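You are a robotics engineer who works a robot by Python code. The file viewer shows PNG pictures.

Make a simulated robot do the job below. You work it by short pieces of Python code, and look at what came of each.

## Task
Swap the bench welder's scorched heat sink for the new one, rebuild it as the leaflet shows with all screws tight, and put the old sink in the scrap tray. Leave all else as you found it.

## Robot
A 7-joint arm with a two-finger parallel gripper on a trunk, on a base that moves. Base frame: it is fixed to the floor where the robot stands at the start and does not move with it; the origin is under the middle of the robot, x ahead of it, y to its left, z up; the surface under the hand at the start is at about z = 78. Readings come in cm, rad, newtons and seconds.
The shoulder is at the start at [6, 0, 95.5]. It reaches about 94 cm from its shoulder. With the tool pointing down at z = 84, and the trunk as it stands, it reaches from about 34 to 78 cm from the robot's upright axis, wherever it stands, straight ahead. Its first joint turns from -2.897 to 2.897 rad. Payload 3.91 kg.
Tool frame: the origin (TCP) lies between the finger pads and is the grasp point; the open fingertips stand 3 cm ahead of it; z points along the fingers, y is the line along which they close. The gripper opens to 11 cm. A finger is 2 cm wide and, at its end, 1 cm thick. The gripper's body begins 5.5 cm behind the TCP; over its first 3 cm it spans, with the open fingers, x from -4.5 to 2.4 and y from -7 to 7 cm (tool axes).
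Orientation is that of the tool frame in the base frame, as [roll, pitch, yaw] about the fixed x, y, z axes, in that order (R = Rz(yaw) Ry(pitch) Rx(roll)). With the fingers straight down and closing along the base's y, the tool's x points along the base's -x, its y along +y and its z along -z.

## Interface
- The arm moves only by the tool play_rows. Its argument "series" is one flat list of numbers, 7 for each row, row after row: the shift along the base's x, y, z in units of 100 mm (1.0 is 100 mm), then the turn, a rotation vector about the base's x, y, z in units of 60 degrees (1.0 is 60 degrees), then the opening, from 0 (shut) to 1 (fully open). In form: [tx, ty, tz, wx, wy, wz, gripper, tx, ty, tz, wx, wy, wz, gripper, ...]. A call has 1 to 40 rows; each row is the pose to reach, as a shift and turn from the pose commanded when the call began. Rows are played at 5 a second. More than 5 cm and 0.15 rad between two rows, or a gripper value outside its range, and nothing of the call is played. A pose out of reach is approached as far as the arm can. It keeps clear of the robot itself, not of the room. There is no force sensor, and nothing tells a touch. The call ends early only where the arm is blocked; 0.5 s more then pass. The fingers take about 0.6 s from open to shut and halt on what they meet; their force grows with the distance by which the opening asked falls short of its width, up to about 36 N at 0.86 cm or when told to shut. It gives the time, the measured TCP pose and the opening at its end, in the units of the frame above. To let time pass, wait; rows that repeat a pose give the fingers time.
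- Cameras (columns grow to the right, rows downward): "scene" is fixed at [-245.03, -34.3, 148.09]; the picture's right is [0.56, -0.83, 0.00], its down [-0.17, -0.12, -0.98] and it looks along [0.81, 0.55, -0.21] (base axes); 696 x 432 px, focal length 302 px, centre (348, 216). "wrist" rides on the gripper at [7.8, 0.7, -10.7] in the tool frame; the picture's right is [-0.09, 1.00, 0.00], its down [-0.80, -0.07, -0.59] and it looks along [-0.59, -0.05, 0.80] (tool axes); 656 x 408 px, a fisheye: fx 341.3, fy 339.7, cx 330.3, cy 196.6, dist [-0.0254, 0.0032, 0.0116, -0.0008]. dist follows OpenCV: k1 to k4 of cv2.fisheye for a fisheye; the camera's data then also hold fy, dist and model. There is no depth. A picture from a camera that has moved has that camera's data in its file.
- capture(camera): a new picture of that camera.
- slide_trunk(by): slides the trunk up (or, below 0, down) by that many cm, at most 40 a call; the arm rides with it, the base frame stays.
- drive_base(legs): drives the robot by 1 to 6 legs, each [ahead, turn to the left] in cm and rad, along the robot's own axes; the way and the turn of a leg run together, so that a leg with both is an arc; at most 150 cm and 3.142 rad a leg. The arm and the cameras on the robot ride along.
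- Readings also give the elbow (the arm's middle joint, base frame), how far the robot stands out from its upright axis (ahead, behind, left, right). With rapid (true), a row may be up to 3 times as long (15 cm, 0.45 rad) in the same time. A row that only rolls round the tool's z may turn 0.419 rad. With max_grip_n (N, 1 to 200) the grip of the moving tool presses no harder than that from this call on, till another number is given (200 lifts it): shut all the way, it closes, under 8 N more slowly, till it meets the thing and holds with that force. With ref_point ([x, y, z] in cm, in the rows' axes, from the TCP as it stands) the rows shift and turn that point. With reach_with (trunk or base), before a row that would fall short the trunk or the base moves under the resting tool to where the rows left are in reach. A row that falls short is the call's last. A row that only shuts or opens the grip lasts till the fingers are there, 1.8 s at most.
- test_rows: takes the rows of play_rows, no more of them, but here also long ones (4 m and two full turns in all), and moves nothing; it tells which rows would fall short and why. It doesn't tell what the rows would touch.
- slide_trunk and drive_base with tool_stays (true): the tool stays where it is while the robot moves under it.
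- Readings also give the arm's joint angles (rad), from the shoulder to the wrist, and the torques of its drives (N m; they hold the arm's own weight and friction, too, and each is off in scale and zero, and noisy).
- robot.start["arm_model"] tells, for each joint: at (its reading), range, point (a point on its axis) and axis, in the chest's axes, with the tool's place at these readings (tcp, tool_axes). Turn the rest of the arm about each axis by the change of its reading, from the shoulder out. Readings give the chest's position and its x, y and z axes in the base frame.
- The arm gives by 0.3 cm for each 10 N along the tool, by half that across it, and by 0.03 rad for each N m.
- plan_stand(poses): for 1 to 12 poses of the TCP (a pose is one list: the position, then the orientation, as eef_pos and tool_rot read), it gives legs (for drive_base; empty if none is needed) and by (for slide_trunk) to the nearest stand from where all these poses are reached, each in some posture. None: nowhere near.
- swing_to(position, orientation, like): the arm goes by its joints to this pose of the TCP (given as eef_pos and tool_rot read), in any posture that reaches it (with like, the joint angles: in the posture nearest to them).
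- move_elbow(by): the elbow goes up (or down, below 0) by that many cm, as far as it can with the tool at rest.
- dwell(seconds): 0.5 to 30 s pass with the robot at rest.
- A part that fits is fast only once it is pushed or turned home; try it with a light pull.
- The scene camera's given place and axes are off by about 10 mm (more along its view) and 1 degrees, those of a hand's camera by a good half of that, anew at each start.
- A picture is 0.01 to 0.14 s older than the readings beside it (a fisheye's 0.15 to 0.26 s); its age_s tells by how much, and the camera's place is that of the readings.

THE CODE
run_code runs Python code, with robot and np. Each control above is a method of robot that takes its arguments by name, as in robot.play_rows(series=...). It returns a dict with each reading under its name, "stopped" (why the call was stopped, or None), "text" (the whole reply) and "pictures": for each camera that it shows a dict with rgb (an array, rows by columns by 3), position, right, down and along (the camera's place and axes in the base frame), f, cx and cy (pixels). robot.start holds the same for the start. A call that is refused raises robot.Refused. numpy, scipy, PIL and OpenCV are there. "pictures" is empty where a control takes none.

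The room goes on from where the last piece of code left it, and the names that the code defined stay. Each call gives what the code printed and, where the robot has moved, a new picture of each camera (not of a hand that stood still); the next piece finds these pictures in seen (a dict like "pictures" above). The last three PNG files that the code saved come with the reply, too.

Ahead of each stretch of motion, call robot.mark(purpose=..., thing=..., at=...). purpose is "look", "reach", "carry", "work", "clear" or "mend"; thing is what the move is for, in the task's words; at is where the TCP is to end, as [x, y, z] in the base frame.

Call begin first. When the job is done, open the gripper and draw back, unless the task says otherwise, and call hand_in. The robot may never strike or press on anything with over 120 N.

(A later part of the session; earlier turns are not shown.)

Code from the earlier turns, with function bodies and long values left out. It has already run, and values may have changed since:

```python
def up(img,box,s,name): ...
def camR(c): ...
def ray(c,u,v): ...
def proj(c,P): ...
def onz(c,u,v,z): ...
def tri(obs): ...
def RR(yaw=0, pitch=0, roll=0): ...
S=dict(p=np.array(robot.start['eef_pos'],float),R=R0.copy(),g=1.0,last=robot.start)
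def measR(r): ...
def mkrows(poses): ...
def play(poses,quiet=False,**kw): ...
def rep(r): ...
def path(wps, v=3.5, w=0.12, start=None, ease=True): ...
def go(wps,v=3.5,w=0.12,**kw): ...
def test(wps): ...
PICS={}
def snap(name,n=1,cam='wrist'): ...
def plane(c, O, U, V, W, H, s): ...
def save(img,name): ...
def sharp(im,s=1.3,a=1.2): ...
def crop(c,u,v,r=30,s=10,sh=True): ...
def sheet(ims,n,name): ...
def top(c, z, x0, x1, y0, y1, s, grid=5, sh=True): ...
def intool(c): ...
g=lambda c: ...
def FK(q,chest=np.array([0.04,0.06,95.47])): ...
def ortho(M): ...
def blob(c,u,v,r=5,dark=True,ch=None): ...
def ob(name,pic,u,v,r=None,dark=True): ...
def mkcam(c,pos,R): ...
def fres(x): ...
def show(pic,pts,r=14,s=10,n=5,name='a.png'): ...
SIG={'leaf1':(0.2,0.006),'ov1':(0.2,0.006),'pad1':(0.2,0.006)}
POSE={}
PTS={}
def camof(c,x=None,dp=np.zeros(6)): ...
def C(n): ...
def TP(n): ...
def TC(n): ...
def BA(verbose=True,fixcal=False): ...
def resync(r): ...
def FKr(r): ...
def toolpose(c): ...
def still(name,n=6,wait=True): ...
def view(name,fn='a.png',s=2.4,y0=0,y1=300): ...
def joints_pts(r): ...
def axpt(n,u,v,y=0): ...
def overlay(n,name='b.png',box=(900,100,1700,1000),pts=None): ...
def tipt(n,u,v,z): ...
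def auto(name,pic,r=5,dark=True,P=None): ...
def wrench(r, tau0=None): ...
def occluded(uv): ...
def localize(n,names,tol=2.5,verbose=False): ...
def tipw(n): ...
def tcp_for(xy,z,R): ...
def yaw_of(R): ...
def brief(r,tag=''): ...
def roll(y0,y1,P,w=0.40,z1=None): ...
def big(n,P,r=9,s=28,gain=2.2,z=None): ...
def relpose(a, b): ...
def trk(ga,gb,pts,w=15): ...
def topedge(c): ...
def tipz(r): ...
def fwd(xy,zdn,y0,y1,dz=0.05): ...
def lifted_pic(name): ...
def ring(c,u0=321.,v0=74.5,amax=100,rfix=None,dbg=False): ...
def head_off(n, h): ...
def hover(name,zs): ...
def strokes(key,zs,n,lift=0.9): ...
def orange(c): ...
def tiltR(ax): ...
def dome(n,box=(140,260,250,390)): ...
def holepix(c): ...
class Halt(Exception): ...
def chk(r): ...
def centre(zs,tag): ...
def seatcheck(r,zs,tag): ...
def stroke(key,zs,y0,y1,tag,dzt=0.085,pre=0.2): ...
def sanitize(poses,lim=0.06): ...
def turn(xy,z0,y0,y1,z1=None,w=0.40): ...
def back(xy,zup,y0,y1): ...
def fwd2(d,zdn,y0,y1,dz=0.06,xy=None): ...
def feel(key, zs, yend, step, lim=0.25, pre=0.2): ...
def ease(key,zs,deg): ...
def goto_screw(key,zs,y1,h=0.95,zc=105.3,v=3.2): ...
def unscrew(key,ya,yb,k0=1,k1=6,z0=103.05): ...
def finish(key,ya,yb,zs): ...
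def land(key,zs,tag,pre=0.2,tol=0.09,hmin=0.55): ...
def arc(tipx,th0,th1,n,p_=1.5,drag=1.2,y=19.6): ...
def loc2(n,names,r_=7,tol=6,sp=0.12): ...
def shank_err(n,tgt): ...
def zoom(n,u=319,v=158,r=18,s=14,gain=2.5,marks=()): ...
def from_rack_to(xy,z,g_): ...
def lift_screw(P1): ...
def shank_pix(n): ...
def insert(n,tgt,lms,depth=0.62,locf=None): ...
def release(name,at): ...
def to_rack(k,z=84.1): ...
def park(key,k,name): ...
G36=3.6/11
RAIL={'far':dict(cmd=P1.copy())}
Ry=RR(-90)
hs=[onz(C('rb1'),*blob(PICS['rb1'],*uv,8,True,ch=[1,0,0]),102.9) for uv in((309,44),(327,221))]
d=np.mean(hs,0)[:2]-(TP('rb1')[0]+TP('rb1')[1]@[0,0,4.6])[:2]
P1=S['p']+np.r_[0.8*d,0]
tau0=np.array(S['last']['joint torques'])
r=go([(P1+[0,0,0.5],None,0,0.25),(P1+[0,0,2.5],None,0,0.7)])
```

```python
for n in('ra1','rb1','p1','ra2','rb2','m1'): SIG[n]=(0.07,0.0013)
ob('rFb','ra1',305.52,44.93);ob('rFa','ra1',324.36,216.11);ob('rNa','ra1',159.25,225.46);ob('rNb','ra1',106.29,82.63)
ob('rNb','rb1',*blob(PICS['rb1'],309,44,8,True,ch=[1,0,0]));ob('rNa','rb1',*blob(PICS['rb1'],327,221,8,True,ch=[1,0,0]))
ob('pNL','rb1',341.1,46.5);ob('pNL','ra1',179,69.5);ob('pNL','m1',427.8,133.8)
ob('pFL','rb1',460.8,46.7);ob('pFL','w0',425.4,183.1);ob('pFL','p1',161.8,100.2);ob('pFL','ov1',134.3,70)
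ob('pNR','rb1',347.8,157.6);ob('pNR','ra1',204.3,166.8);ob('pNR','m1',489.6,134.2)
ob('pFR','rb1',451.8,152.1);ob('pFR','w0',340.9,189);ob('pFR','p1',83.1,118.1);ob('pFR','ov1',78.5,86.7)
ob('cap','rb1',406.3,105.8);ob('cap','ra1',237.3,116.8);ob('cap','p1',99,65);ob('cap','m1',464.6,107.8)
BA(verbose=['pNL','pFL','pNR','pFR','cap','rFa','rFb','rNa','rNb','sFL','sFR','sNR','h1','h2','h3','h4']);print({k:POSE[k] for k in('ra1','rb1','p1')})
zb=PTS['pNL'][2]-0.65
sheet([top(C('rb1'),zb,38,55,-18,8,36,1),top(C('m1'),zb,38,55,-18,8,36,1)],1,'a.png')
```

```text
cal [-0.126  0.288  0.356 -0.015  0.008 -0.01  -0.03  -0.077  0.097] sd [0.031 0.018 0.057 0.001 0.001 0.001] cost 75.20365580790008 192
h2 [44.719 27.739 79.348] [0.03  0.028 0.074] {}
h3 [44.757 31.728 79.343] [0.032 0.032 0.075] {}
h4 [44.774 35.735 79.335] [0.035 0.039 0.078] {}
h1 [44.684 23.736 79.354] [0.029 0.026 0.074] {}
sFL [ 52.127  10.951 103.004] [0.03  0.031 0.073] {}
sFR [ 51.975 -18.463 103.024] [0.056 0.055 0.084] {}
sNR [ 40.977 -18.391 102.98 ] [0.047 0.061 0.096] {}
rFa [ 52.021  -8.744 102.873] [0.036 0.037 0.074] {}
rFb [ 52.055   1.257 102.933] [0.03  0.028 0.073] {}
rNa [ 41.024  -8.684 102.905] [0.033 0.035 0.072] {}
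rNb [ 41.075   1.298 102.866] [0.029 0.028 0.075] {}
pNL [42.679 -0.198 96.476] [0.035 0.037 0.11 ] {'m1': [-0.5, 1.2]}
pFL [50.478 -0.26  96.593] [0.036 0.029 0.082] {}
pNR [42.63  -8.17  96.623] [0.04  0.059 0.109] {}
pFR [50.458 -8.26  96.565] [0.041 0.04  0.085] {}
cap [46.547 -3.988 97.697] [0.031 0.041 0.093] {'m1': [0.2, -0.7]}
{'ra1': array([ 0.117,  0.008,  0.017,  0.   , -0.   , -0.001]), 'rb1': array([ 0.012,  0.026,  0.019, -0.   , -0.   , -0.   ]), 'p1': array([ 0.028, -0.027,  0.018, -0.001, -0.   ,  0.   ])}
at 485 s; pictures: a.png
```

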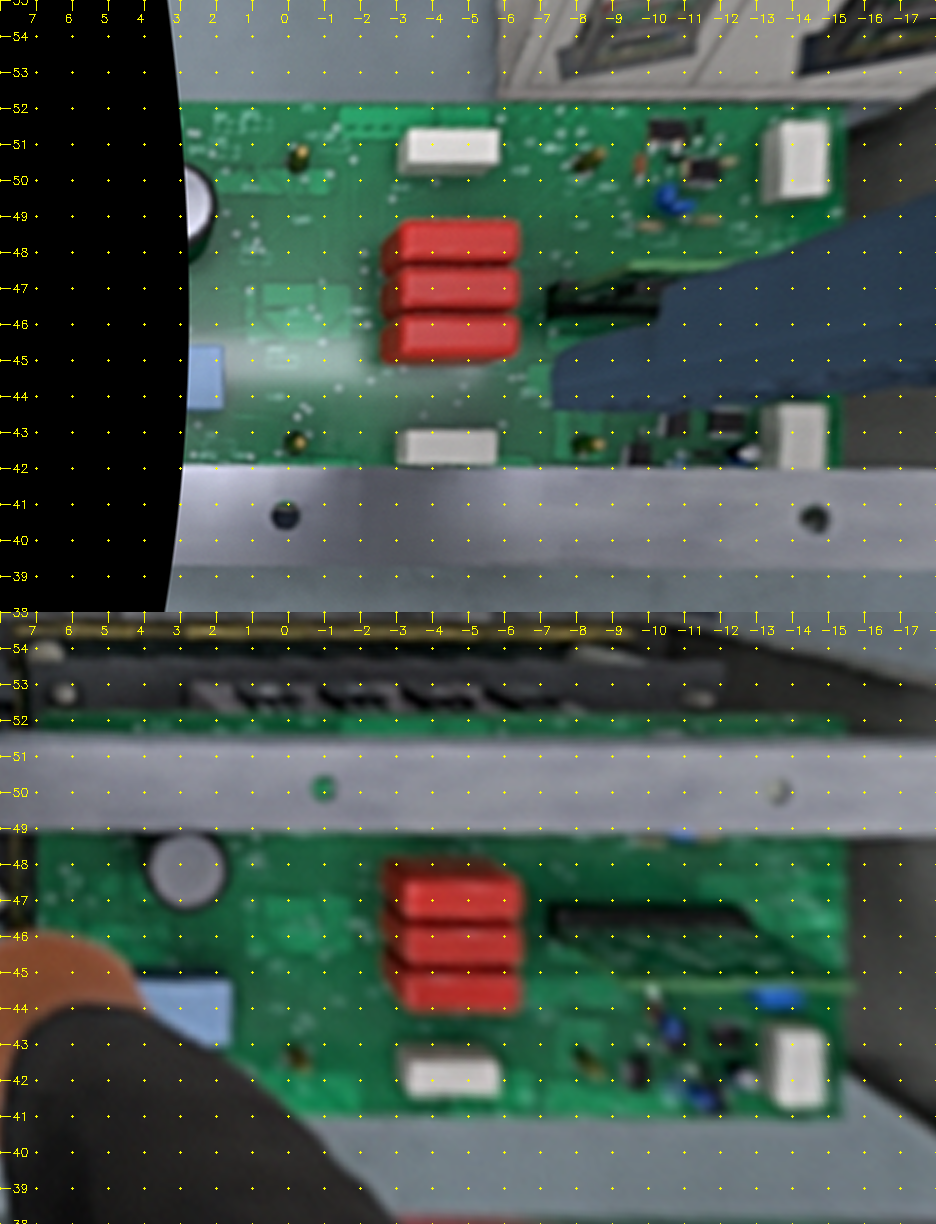

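```python
robot.mark(purpose='clear',thing='near rail',at=[43,-42,84])
play([(S['p']+[0,0,0.05],Ry,G36)]+path([([43,-42,84],Ry,G36,1.2)]),quiet=True,max_grip_n=25)
still('rb5')
G47=4.7/11
robot.mark(purpose='reach',thing='top board',at=[46.55,-4.1,99.2])
go([([43.5,-40,92],Ry,G36,3),([45,-31,107],Ry,G47,3.6),([46,-22,110],Ry,G47,3.6),([46.55,-6,108],Ry,G47,3.6),([46.55,-4.1,104],Ry,G47,2.0),([46.55,-4.1,102],Ry,G47,0.8)])
still('b1');view('b1')
```

```text
rb5 pose [ 42.928 -42.03   84.109] err [-0.072 -0.03   0.109] roterr [-0.002 -0.001 -0.   ] w 3.66 tau [0.08, -22.3, -0.63, -5.5, 0.01, 0.04, 0.02]
t 491.6 pos [46.4, -3.91, 102.14] err [-0.15  0.19  0.14] roterr [ 0.     0.002 -0.002] w 4.73 
 q [0.084, 0.202, -0.016, 2.059, 0.003, 0.883, 1.471] tau [-0.09, -12.89, 0.49, -6.15, 0.0, 0.0, 0.0]
b1 pose [ 46.447  -4.009 102.113] err [-0.103  0.091  0.113] roterr [ 0.     0.001 -0.002] w 4.73 tau [0.15, -12.82, 0.51, -6.09, 0.04, 0.01, -0.03]
at 492 s; pictures: scene, wrist, a.png
```

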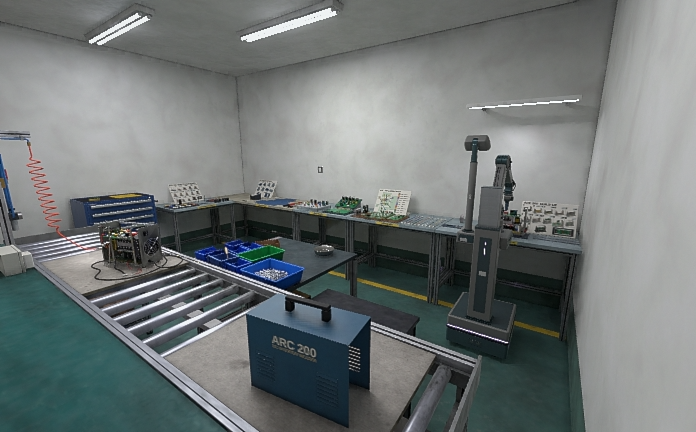

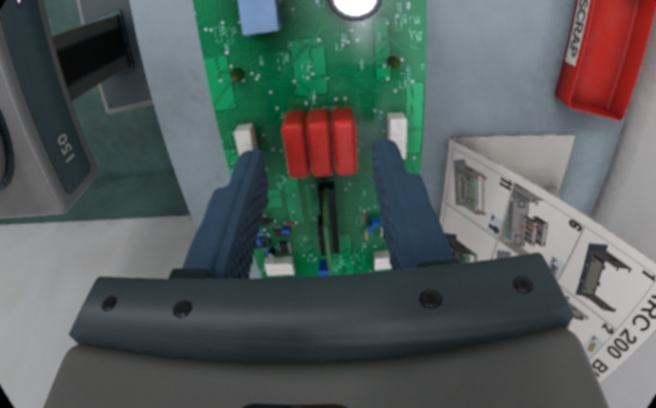

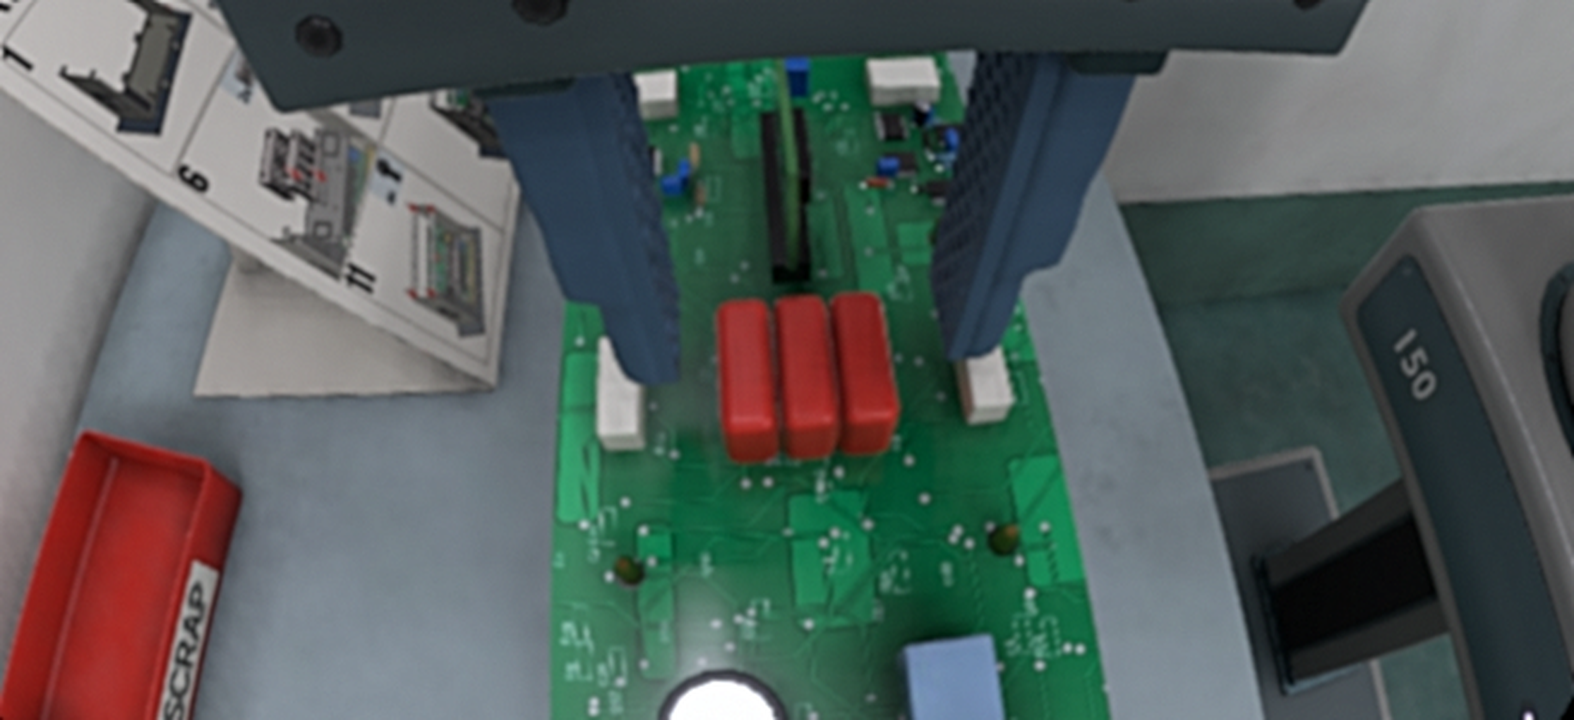

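```python
H=onz(C('b1'),320,148,97.7);P,R=TP('b1');d=H[:2]-(P+R@[0,0,4.4])[:2];print(H,d)
P1=S['p']+[0.8*d[0],-0.08,0];P1[2]=99.15
r=play(path([(P1,None,G47,1.0)])+[(P1,S['R'],0)],max_grip_n=25)
still('b2');tau0=np.array(S['last']['joint torques']);BOARD=dict(cmd=P1.copy())
robot.mark(purpose='carry',thing='top board',at=[66,-2,81.5])
r=go([(P1+[0,0,0.45],None,0,0.15)]);print(wrench(r,tau0))
if abs(r['eef_pos'][2]-S['p'][2])<0.3:
    r=go([(P1+[0,0,1.4],None,0,0.25)]);print(wrench(r,tau0))
still('b3');view('b2','b.png');view('b3')
```

```text
[46.478 -4.025 97.7  ] [ 0.036 -0.018]
t 494.0 pos [46.57, -4.05, 99.16] err [-0.009  0.13   0.01 ] roterr [ 0.     0.004 -0.002] w 3.51 
 q [0.086, 0.25, -0.017, 2.091, 0.007, 0.803, 1.464] tau [0.12, -13.68, 0.26, -5.54, 0.13, 0.12, -0.06]
b2 pose [46.513 -4.128 99.12 ] err [-0.066  0.052 -0.03 ] roterr [ 0.001  0.004 -0.001] w 3.51 tau [-0.67, -13.61, 0.32, -5.52, -0.08, 0.04, 0.0]
t 495.4 pos [46.47, -4.22, 99.47] err [-0.109 -0.04  -0.13 ] roterr [ 0.     0.004 -0.002] w 3.51 
 q [0.086, 0.246, -0.019, 2.087, 0.007, 0.812, 1.464] tau [0.39, -14.42, 0.25, -6.53, -0.06, 0.11, -0.02]
[ 1.374 -1.494  2.689  0.372  0.343  0.021]
t 496.6 pos [46.57, -4.08, 100.5] err [-0.009  0.1   -0.05 ] roterr [ 0.     0.004 -0.002] w 3.51 
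 q [0.084, 0.227, -0.019, 2.075, 0.005, 0.841, 1.468] tau [0.26, -14.29, 0.09, -6.94, -0.02, 0.13, 0.0]
[ 2.894 -1.695  3.067  0.444  0.672  0.   ]
b3 pose [ 46.584  -4.114 100.537] err [ 0.005  0.066 -0.013] roterr [ 0.001  0.003 -0.002] w 3.51 tau [0.2, -14.23, 0.3, -6.49, 0.0, 0.03, -0.02]
at 497 s; pictures: scene, wrist, b.png, a.png
```

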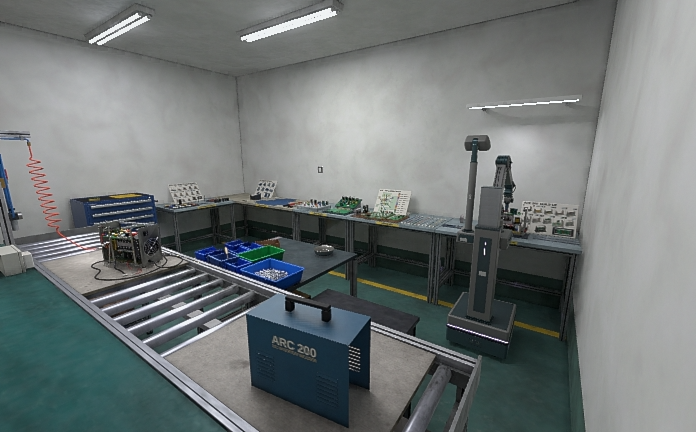

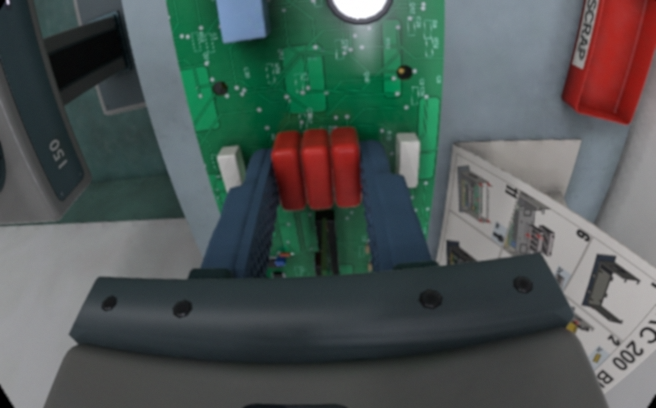

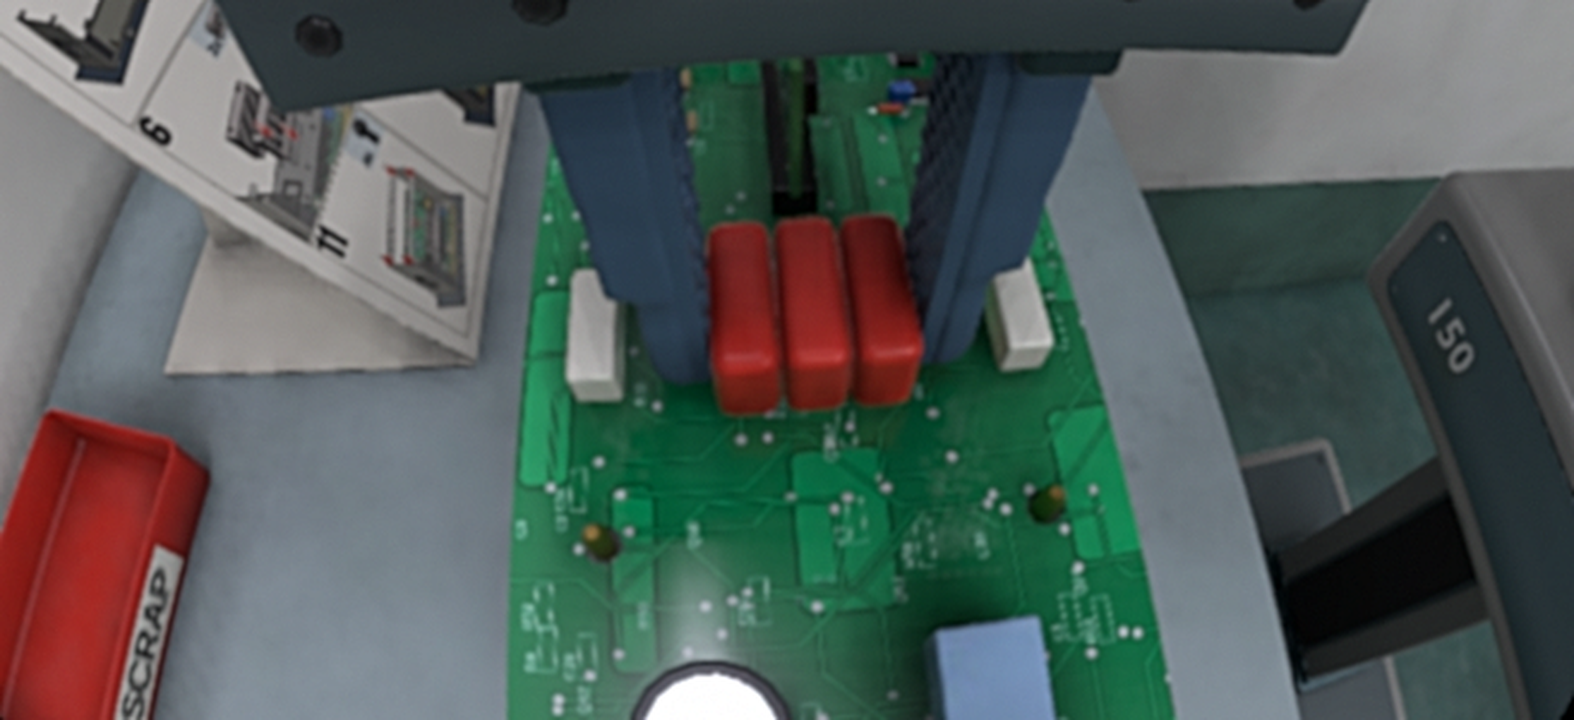

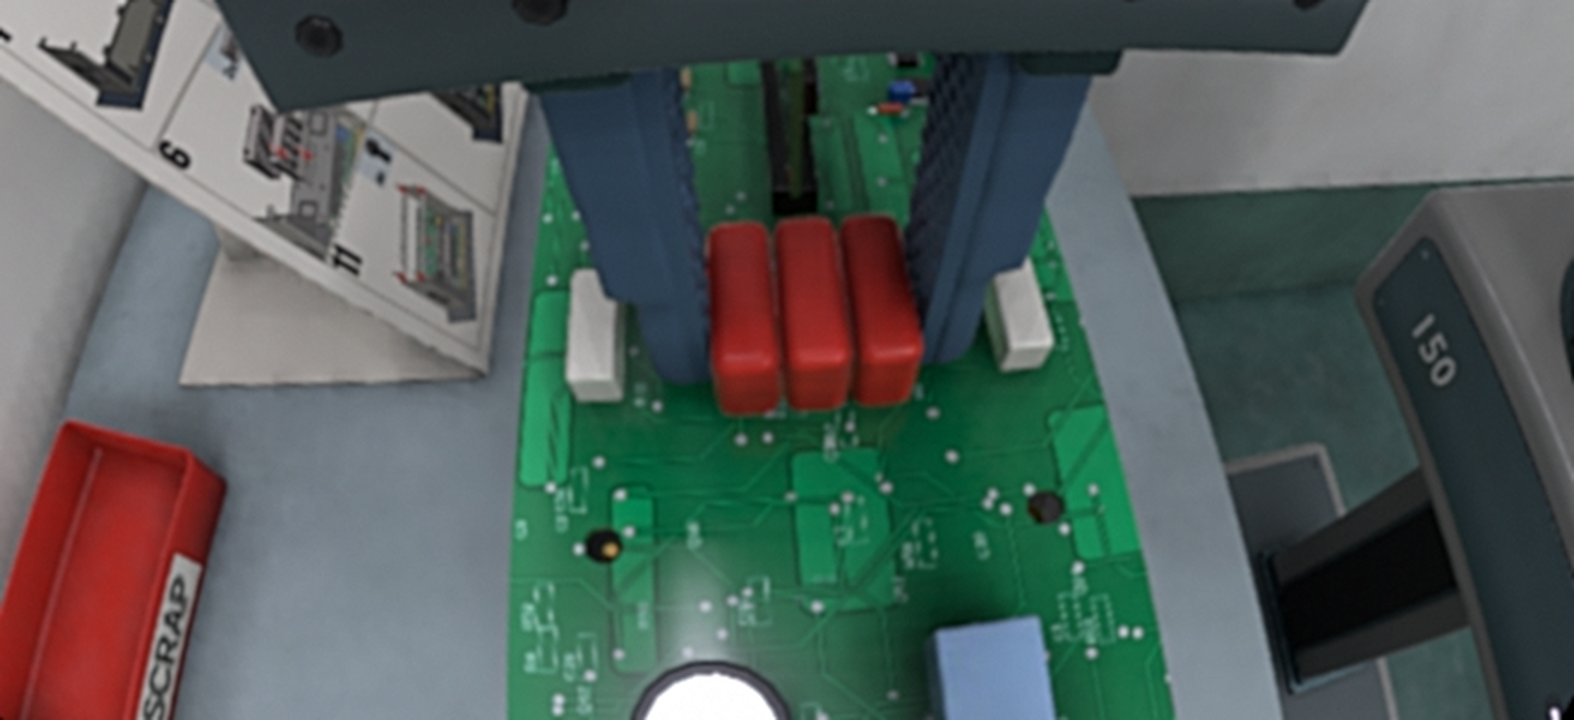

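```python
go([([47,-4.1,102.5],Ry,0,1.2),([61,-3.5,102],Ry,0,3.0),([65,-0.5,98],Ry,0,3.0),([65,0,85],Ry,0,3.2),([65,0,82.4],Ry,0,1.0)])
still('b4');tau0=np.array(S['last']['joint torques'])
for z in(81.9,81.55,81.3):
    r=go([([65,0,z],Ry,0,0.25)],quiet=True);w_=wrench(r,tau0);print(z,r['eef_pos'],w_)
    if w_[2]<-3: break
view('b4')
```

```text
t 501.1 pos [65.18, -0.1, 82.46] err [ 0.18 -0.1   0.06] roterr [ 0.     0.004 -0.002] w 3.51 
 q [0.016, 0.909, 0.023, 1.471, -0.024, 0.764, 1.588] tau [-0.01, -25.63, 0.33, -6.08, 0.01, -0.04, -0.04]
b4 pose [65.165 -0.075 82.504] err [ 0.165 -0.075  0.104] roterr [ 0.001  0.003 -0.002] w 3.51 tau [-0.03, -25.31, 0.62, -6.25, 0.01, 0.03, -0.03]
81.9 [65.19, 0.07, 81.8] [ 0.395 -0.7   -0.164  0.23   0.082  0.01 ]
81.55 [65.05, 0.09, 81.62] [-0.421 -0.933 -1.757  0.306  0.107  0.085]
81.3 [65.04, 0.08, 81.61] [ 2.89   0.243 -9.034 -0.195  0.535 -0.131]
at 503 s; pictures: scene, wrist, a.png
```

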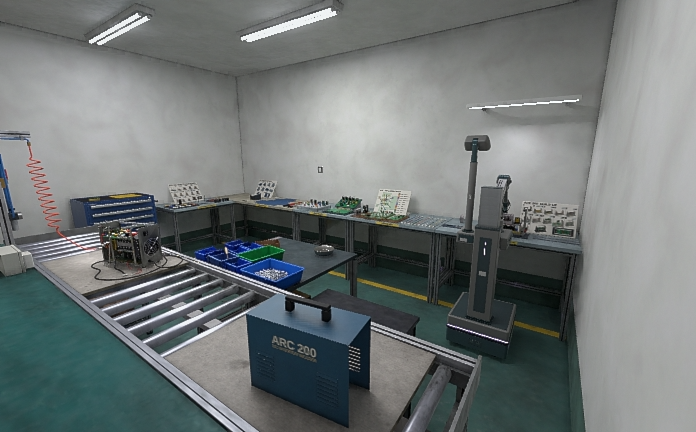

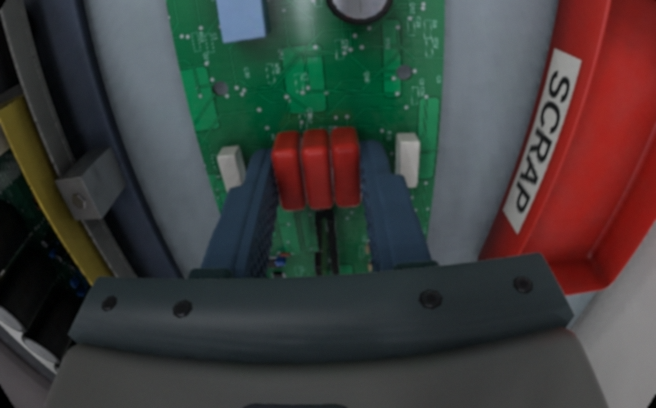

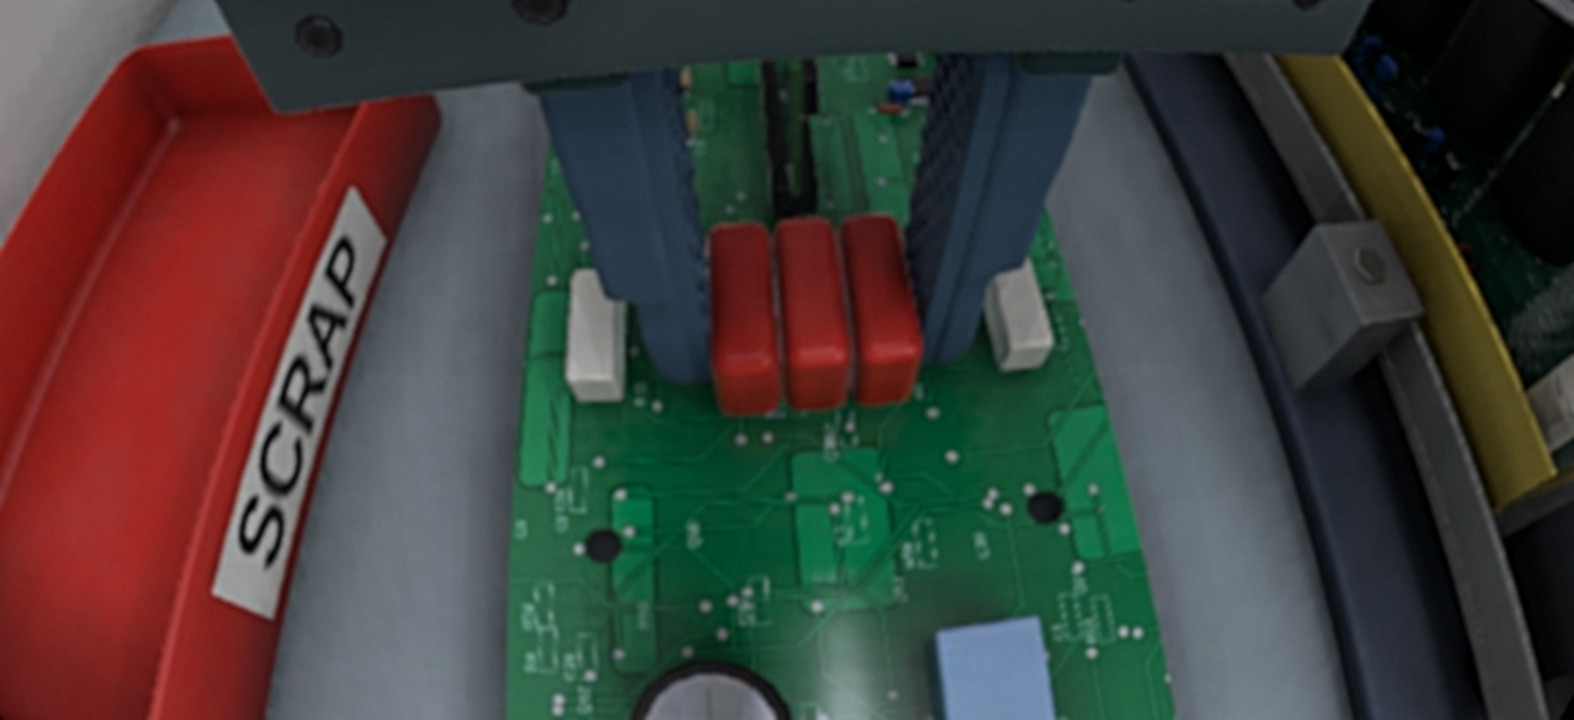

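```python
BOARD['down']=np.array([65,0,81.6])
robot.mark(purpose='clear',thing='top board',at=[65,0,85])
play([(np.array([65,0,81.55]),Ry,G47)]*1+path([([65,0,85],Ry,G47,1.2)],start=(np.array([65,0,81.55]),Ry,G47)),quiet=True)
still('b5')
robot.mark(purpose='reach',thing='scorched heat sink',at=[43.2,-4.2,104])
go([([64,-1,95],Ry,G47,3.2),([58,-3,104],Ry,0.5,3.4),([45,-4.2,105],Ry,0.55,3.2),([43.2,-4.2,104],Ry,0.55,1.5)])
still('k1');view('k1')
```

```text
b5 pose [64.995  0.095 84.958] err [-0.005  0.095 -0.042] roterr [ 0.     0.001 -0.002] w 4.7 tau [-0.03, -23.4, 0.54, -5.62, -0.02, 0.03, -0.03]
t 508.5 pos [43.21, -4.2, 104.04] err [0.01 0.   0.04] roterr [-0.007  0.004  0.   ] w 6.04 
 q [0.108, 0.098, -0.002, 2.128, -0.007, 0.918, 1.464] tau [0.06, -10.61, 0.31, -6.49, -0.01, 0.11, 0.01]
k1 pose [ 43.225  -4.218 104.086] err [ 0.025 -0.018  0.086] roterr [-0.006  0.004 -0.001] w 6.04 tau [0.03, -11.4, 0.43, -6.11, 0.03, 0.02, 0.02]
at 509 s; pictures: scene, wrist, a.png
```

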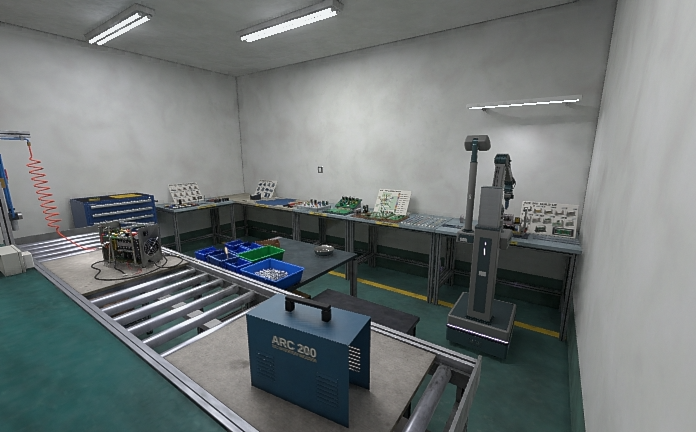

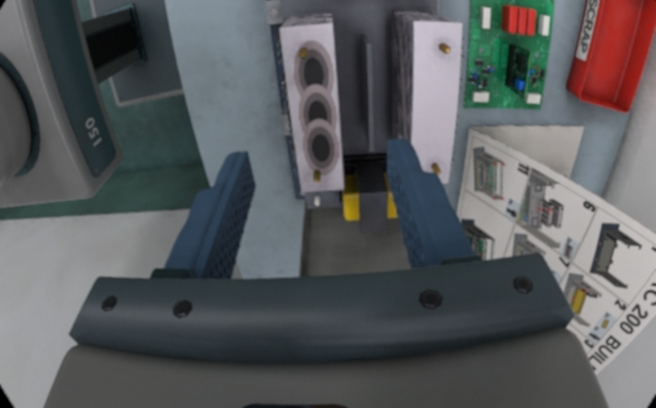

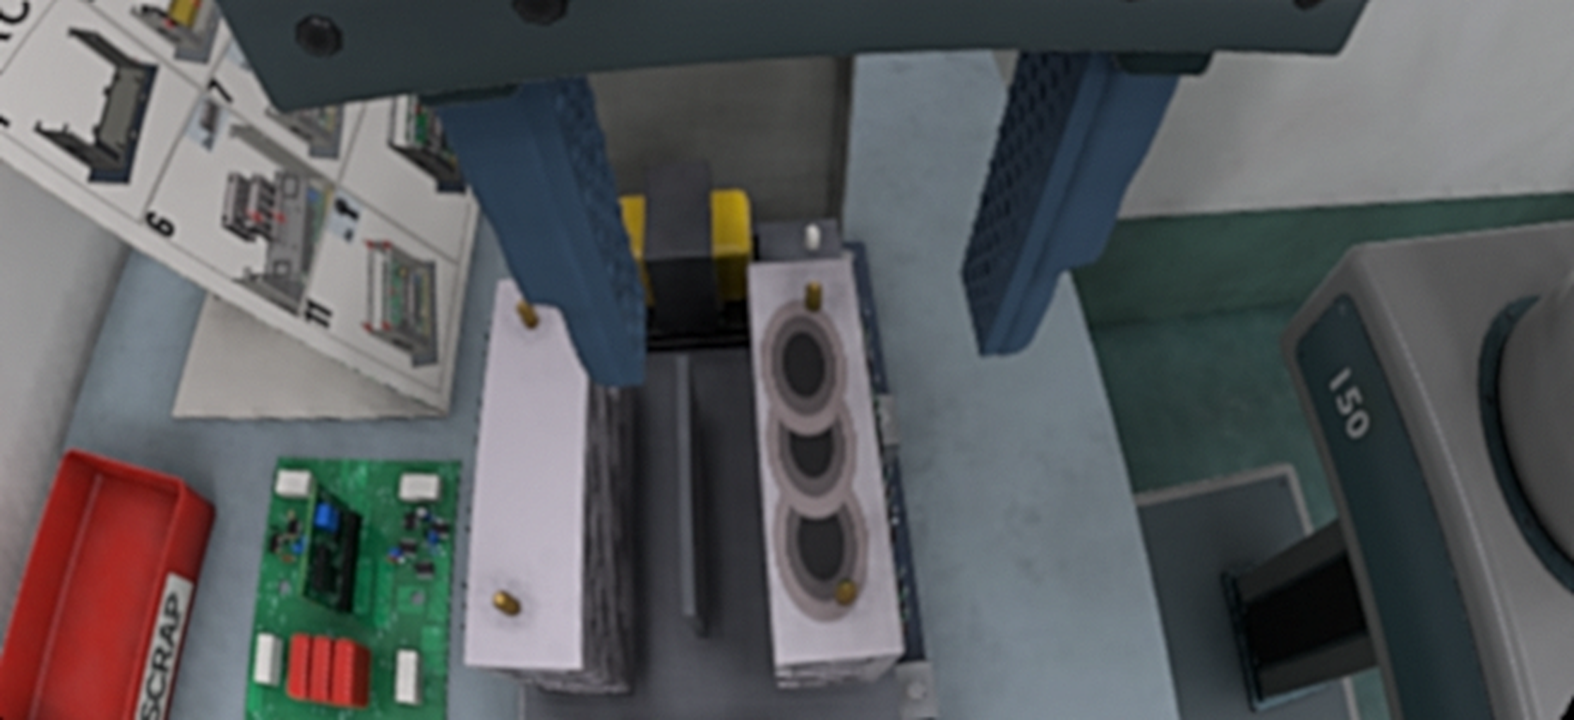

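```python
show(None,[('k1',303,53),('k1',316,176),('k1',445,48),('k1',436,168),('k1',317,201),('k1',279,28),('k1',332,22),('k1',301,191),('k1',344,189),('k1',462,23),('k1',413,21),('k1',448,182),('k1',274,12),('k1',365,37),('k1',371,151)],r=12,s=11)
save(top(C('k1'),95.65,38,55,-14,4,50,1),'b.png')
```

```text
at 509 s; pictures: a.png, b.png
```

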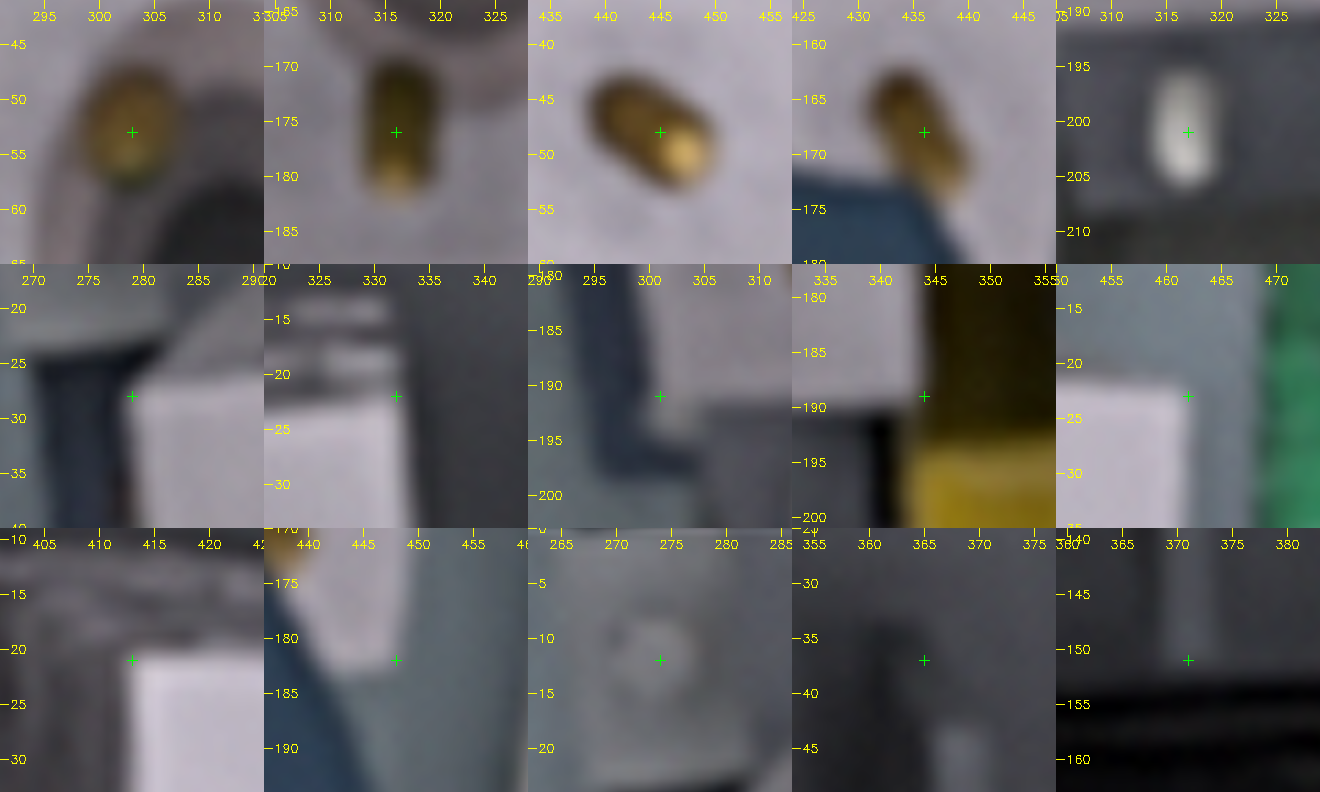

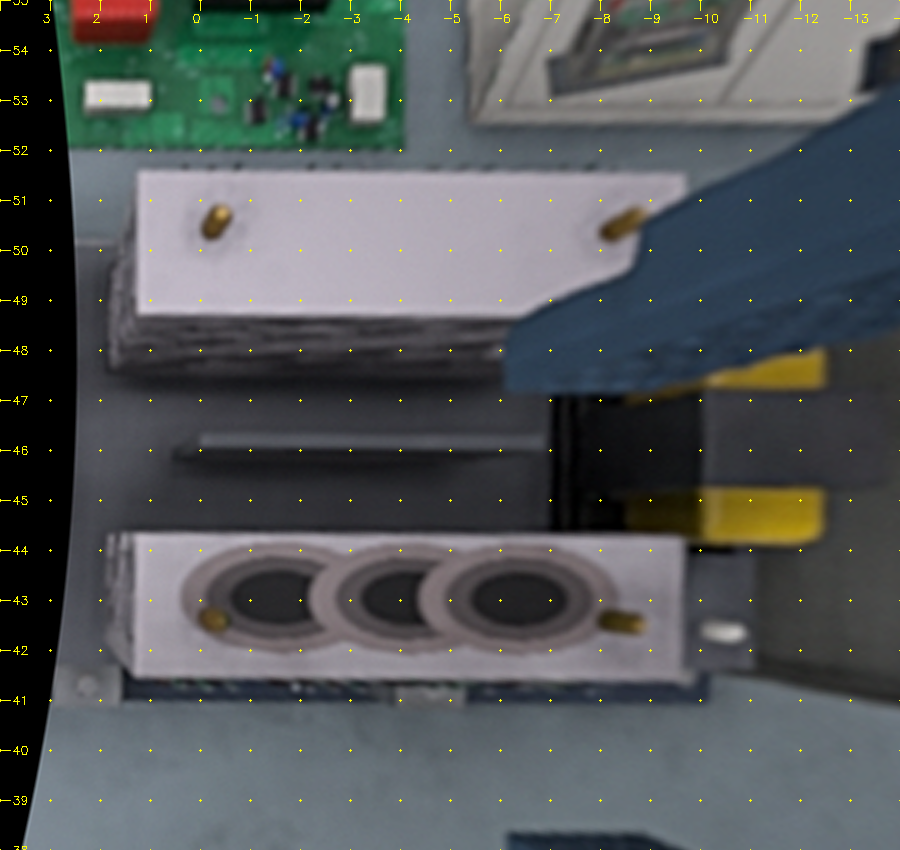

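```python
ob('pNL','k1',302.7,55.5);ob('pNR','k1',316,180);ob('pFL','k1',447.3,49.7)
print(robot.plan_stand(poses=[[72.5,38.3,85.5,3.1416,0,3.1416+0.185],[82.5,-2,86,3.1416,0,1.57],[41.05,-3.7,104.9,3.1416,0,1.57],[41.1,11,120.2,3.1416,0,3.1416]]))
show(None,[('k1',96,130),('rb1',122,120),('ra1',65,133),('k1',119,156),('rb1',143,153),('ra1',91,156),('k1',100,191),('rb1',120,182),('ra1',64,187)],r=24,s=8,n=3)
```

```text
{'stopped': None, 'text': 'legs: [[0.0, 0.464], [16.77, 0.0], [0.0, -0.464]]\nby: 0.0', 'legs': [[0.0, 0.464], [16.77, 0.0], [0.0, -0.464]], 'by': 0.0, 'pictures': {}}
at 509 s; pictures: scene, wrist, a.png
```

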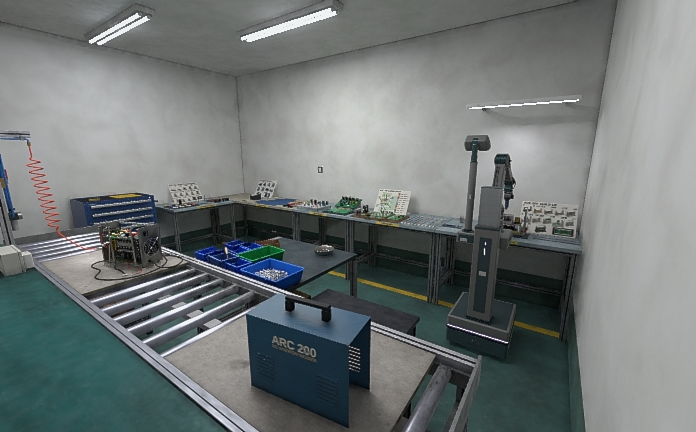

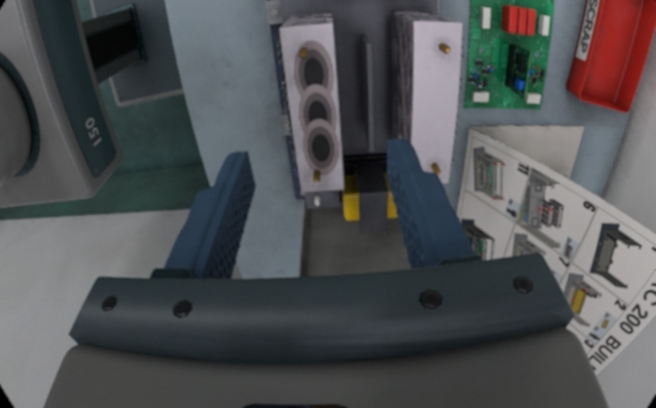

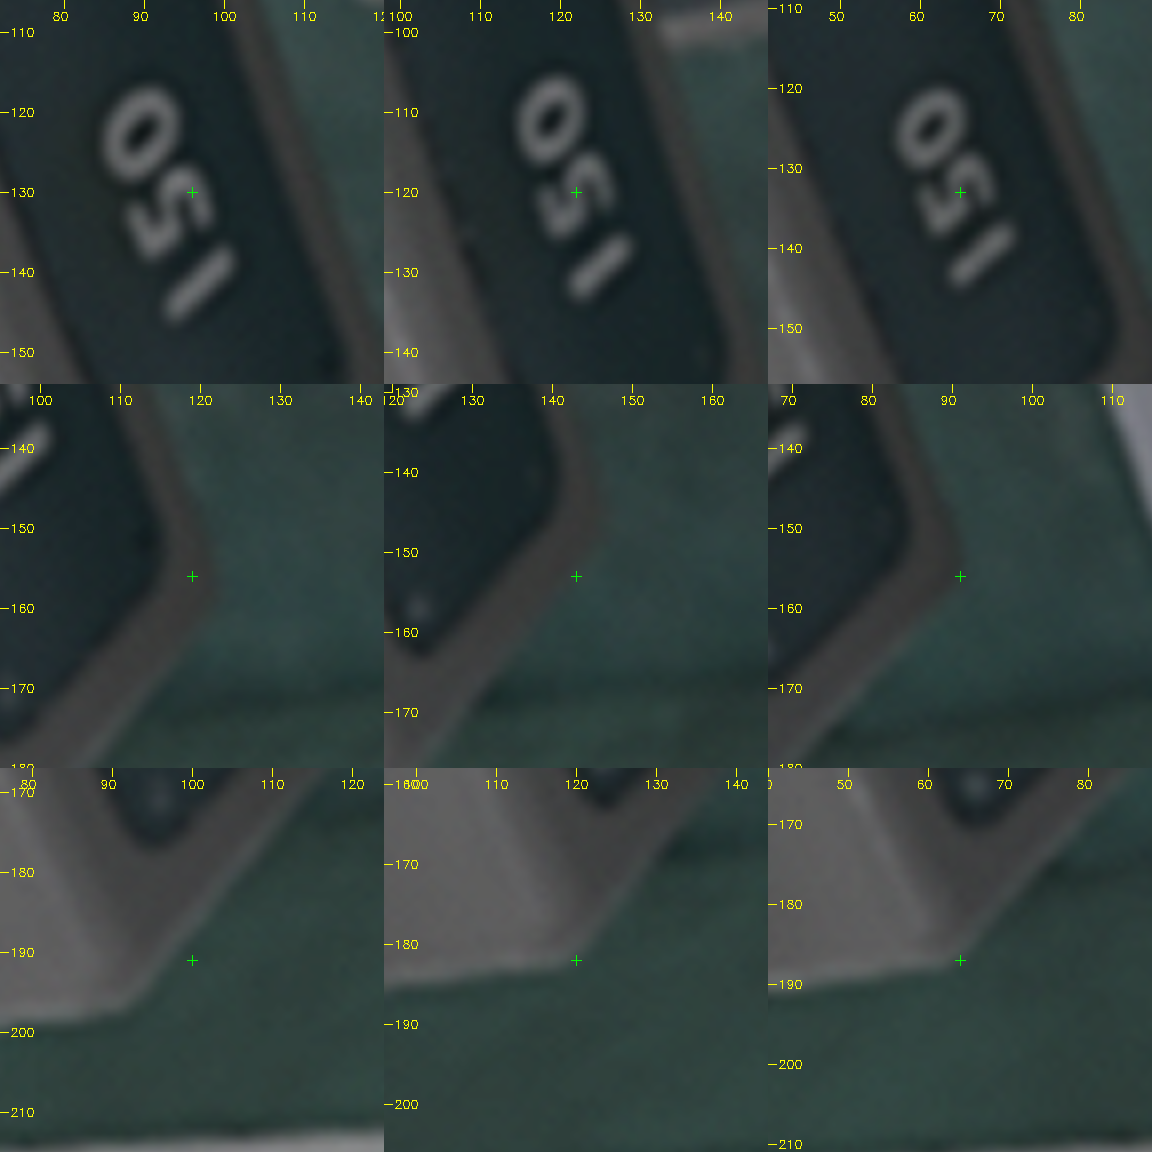

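```python
print('0',tri([(C('k1'),89.5,122.8),(C('rb1'),118.8,111),(C('ra1'),61.3,125)]))
print('low corner',tri([(C('k1'),121.5,158),(C('rb1'),146.3,145),(C('ra1'),91.3,154)]))
print('top corner',tri([(C('k1'),91,197),(C('rb1'),119,182),(C('ra1'),63,187)]))
print('bench edge',onz(C('k1'),175,80,78),onz(C('k1'),190,180,78),onz(C('rb1'),200,50,78))
for P,R in(([72.5,38.3,85.5],RR(10.6)),([72.5,38.3,85.5],RR(10.6,10)),([72.5,38.3,85.5],RR(10.6,16)),([82.5,-2,86],RR(90))):
    test([(P,R,0.5)])
```

```text
0 (array([17.36, -5.48, 85.24]), [array([ 0.2, -0.3]), array([-0.1,  0.1]), array([-0.1,  0.2])])
low corner (array([ 16.823, -12.267,  81.214]), [array([ 0.6, -1.1]), array([-0.1,  0.9]), array([-0.4,  0.1])])
top corner (array([ 16.397, -12.844,  88.934]), [array([ 0.6, -0.3]), array([-0.2,  0.1]), array([-0.3,  0.2])])
bench edge [25.833 -4.767 78.   ] [ 23.797 -18.737  78.   ] [26.394 -1.805 78.   ]
would fall short: row 1 (row 1: the arm is stretched; short by 4.0 cm and 0.122 rad; no clear posture reaches the last pose from here; it does with the base 20.0 cm ahead and 0.0 to the left; it does with the tool turned by [0.436, -0.297, 0.0] rad about the base axes; with reach_with the robot looks for a place from which the rows are in reach)
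every row is in reach
every row is in reach
would fall short: row 1 (row 1: the arm is stretched; short by 3.5 cm and 0.244 rad; no clear posture reaches the last pose from here; it does with the base 10.0 cm ahead and 0.0 to the left; it does with the tool turned by [0.0, -0.524, 0.0] rad about the base axes; with reach_with the robot looks for a place from which the rows are in reach)
at 509 s; pictures: scene, wrist
```

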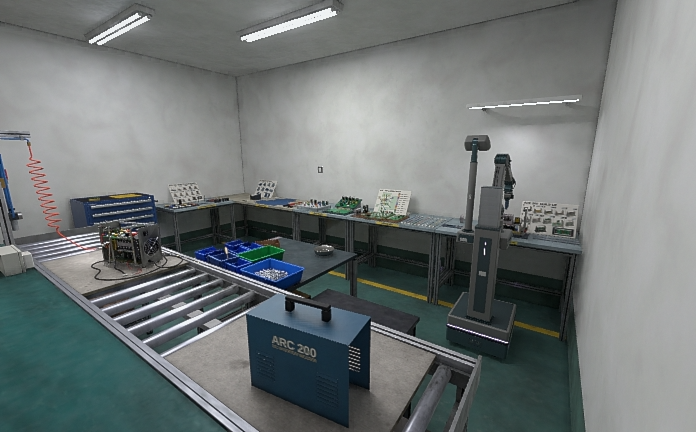

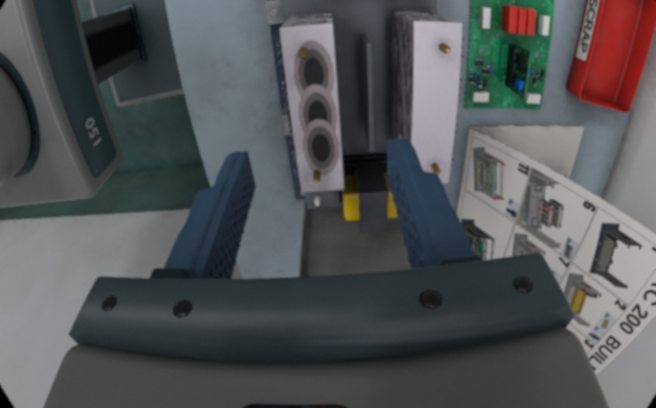

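```python
BA(verbose=['pNL','pFL','pNR','pFR']);print(POSE['k1'])
robot.mark(purpose='reach',thing='scorched heat sink',at=[42.8,-4.2,96.3])
P1=np.array([42.78,-4.2,96.3])
r=play(path([([42.8,-4.2,99],Ry,0.5,2.0),(P1,Ry,0.48,1.0)])+[(P1,Ry,0)],max_grip_n=30)
still('k2');tau0=np.array(S['last']['joint torques']);view('k2')
```

```text
cal [-0.117  0.292  0.355 -0.015  0.008 -0.01  -0.03  -0.068  0.102] sd [0.029 0.017 0.056 0.001 0.001 0.001] cost 79.89006467390683 198
pNL [42.67  -0.238 96.453] [0.029 0.034 0.113] {'rb1': [0.2, 1.2], 'm1': [-0.2, 1.2]}
pFL [50.462 -0.249 96.585] [0.032 0.027 0.082] {}
pNR [42.605 -8.185 96.572] [0.033 0.057 0.105] {}
pFR [50.445 -8.261 96.553] [0.039 0.039 0.084] {}
[ 0.026  0.005  0.028 -0.    -0.    -0.   ]
t 511.4 pos [42.89, -4.3, 96.29] err [ 0.11 -0.1  -0.01] roterr [-0.005  0.002  0.   ] w 2.86 
 q [0.108, 0.227, -0.009, 2.236, -0.002, 0.679, 1.457] tau [-0.13, -11.94, 0.29, -5.06, -0.04, 0.15, 0.04]
k2 pose [42.864 -4.353 96.274] err [ 0.084 -0.153 -0.026] roterr [-0.004  0.    -0.001] w 2.86 tau [0.31, -12.69, 0.51, -4.84, 0.1, 0.05, -0.08]
at 512 s; pictures: scene, wrist, a.png
```

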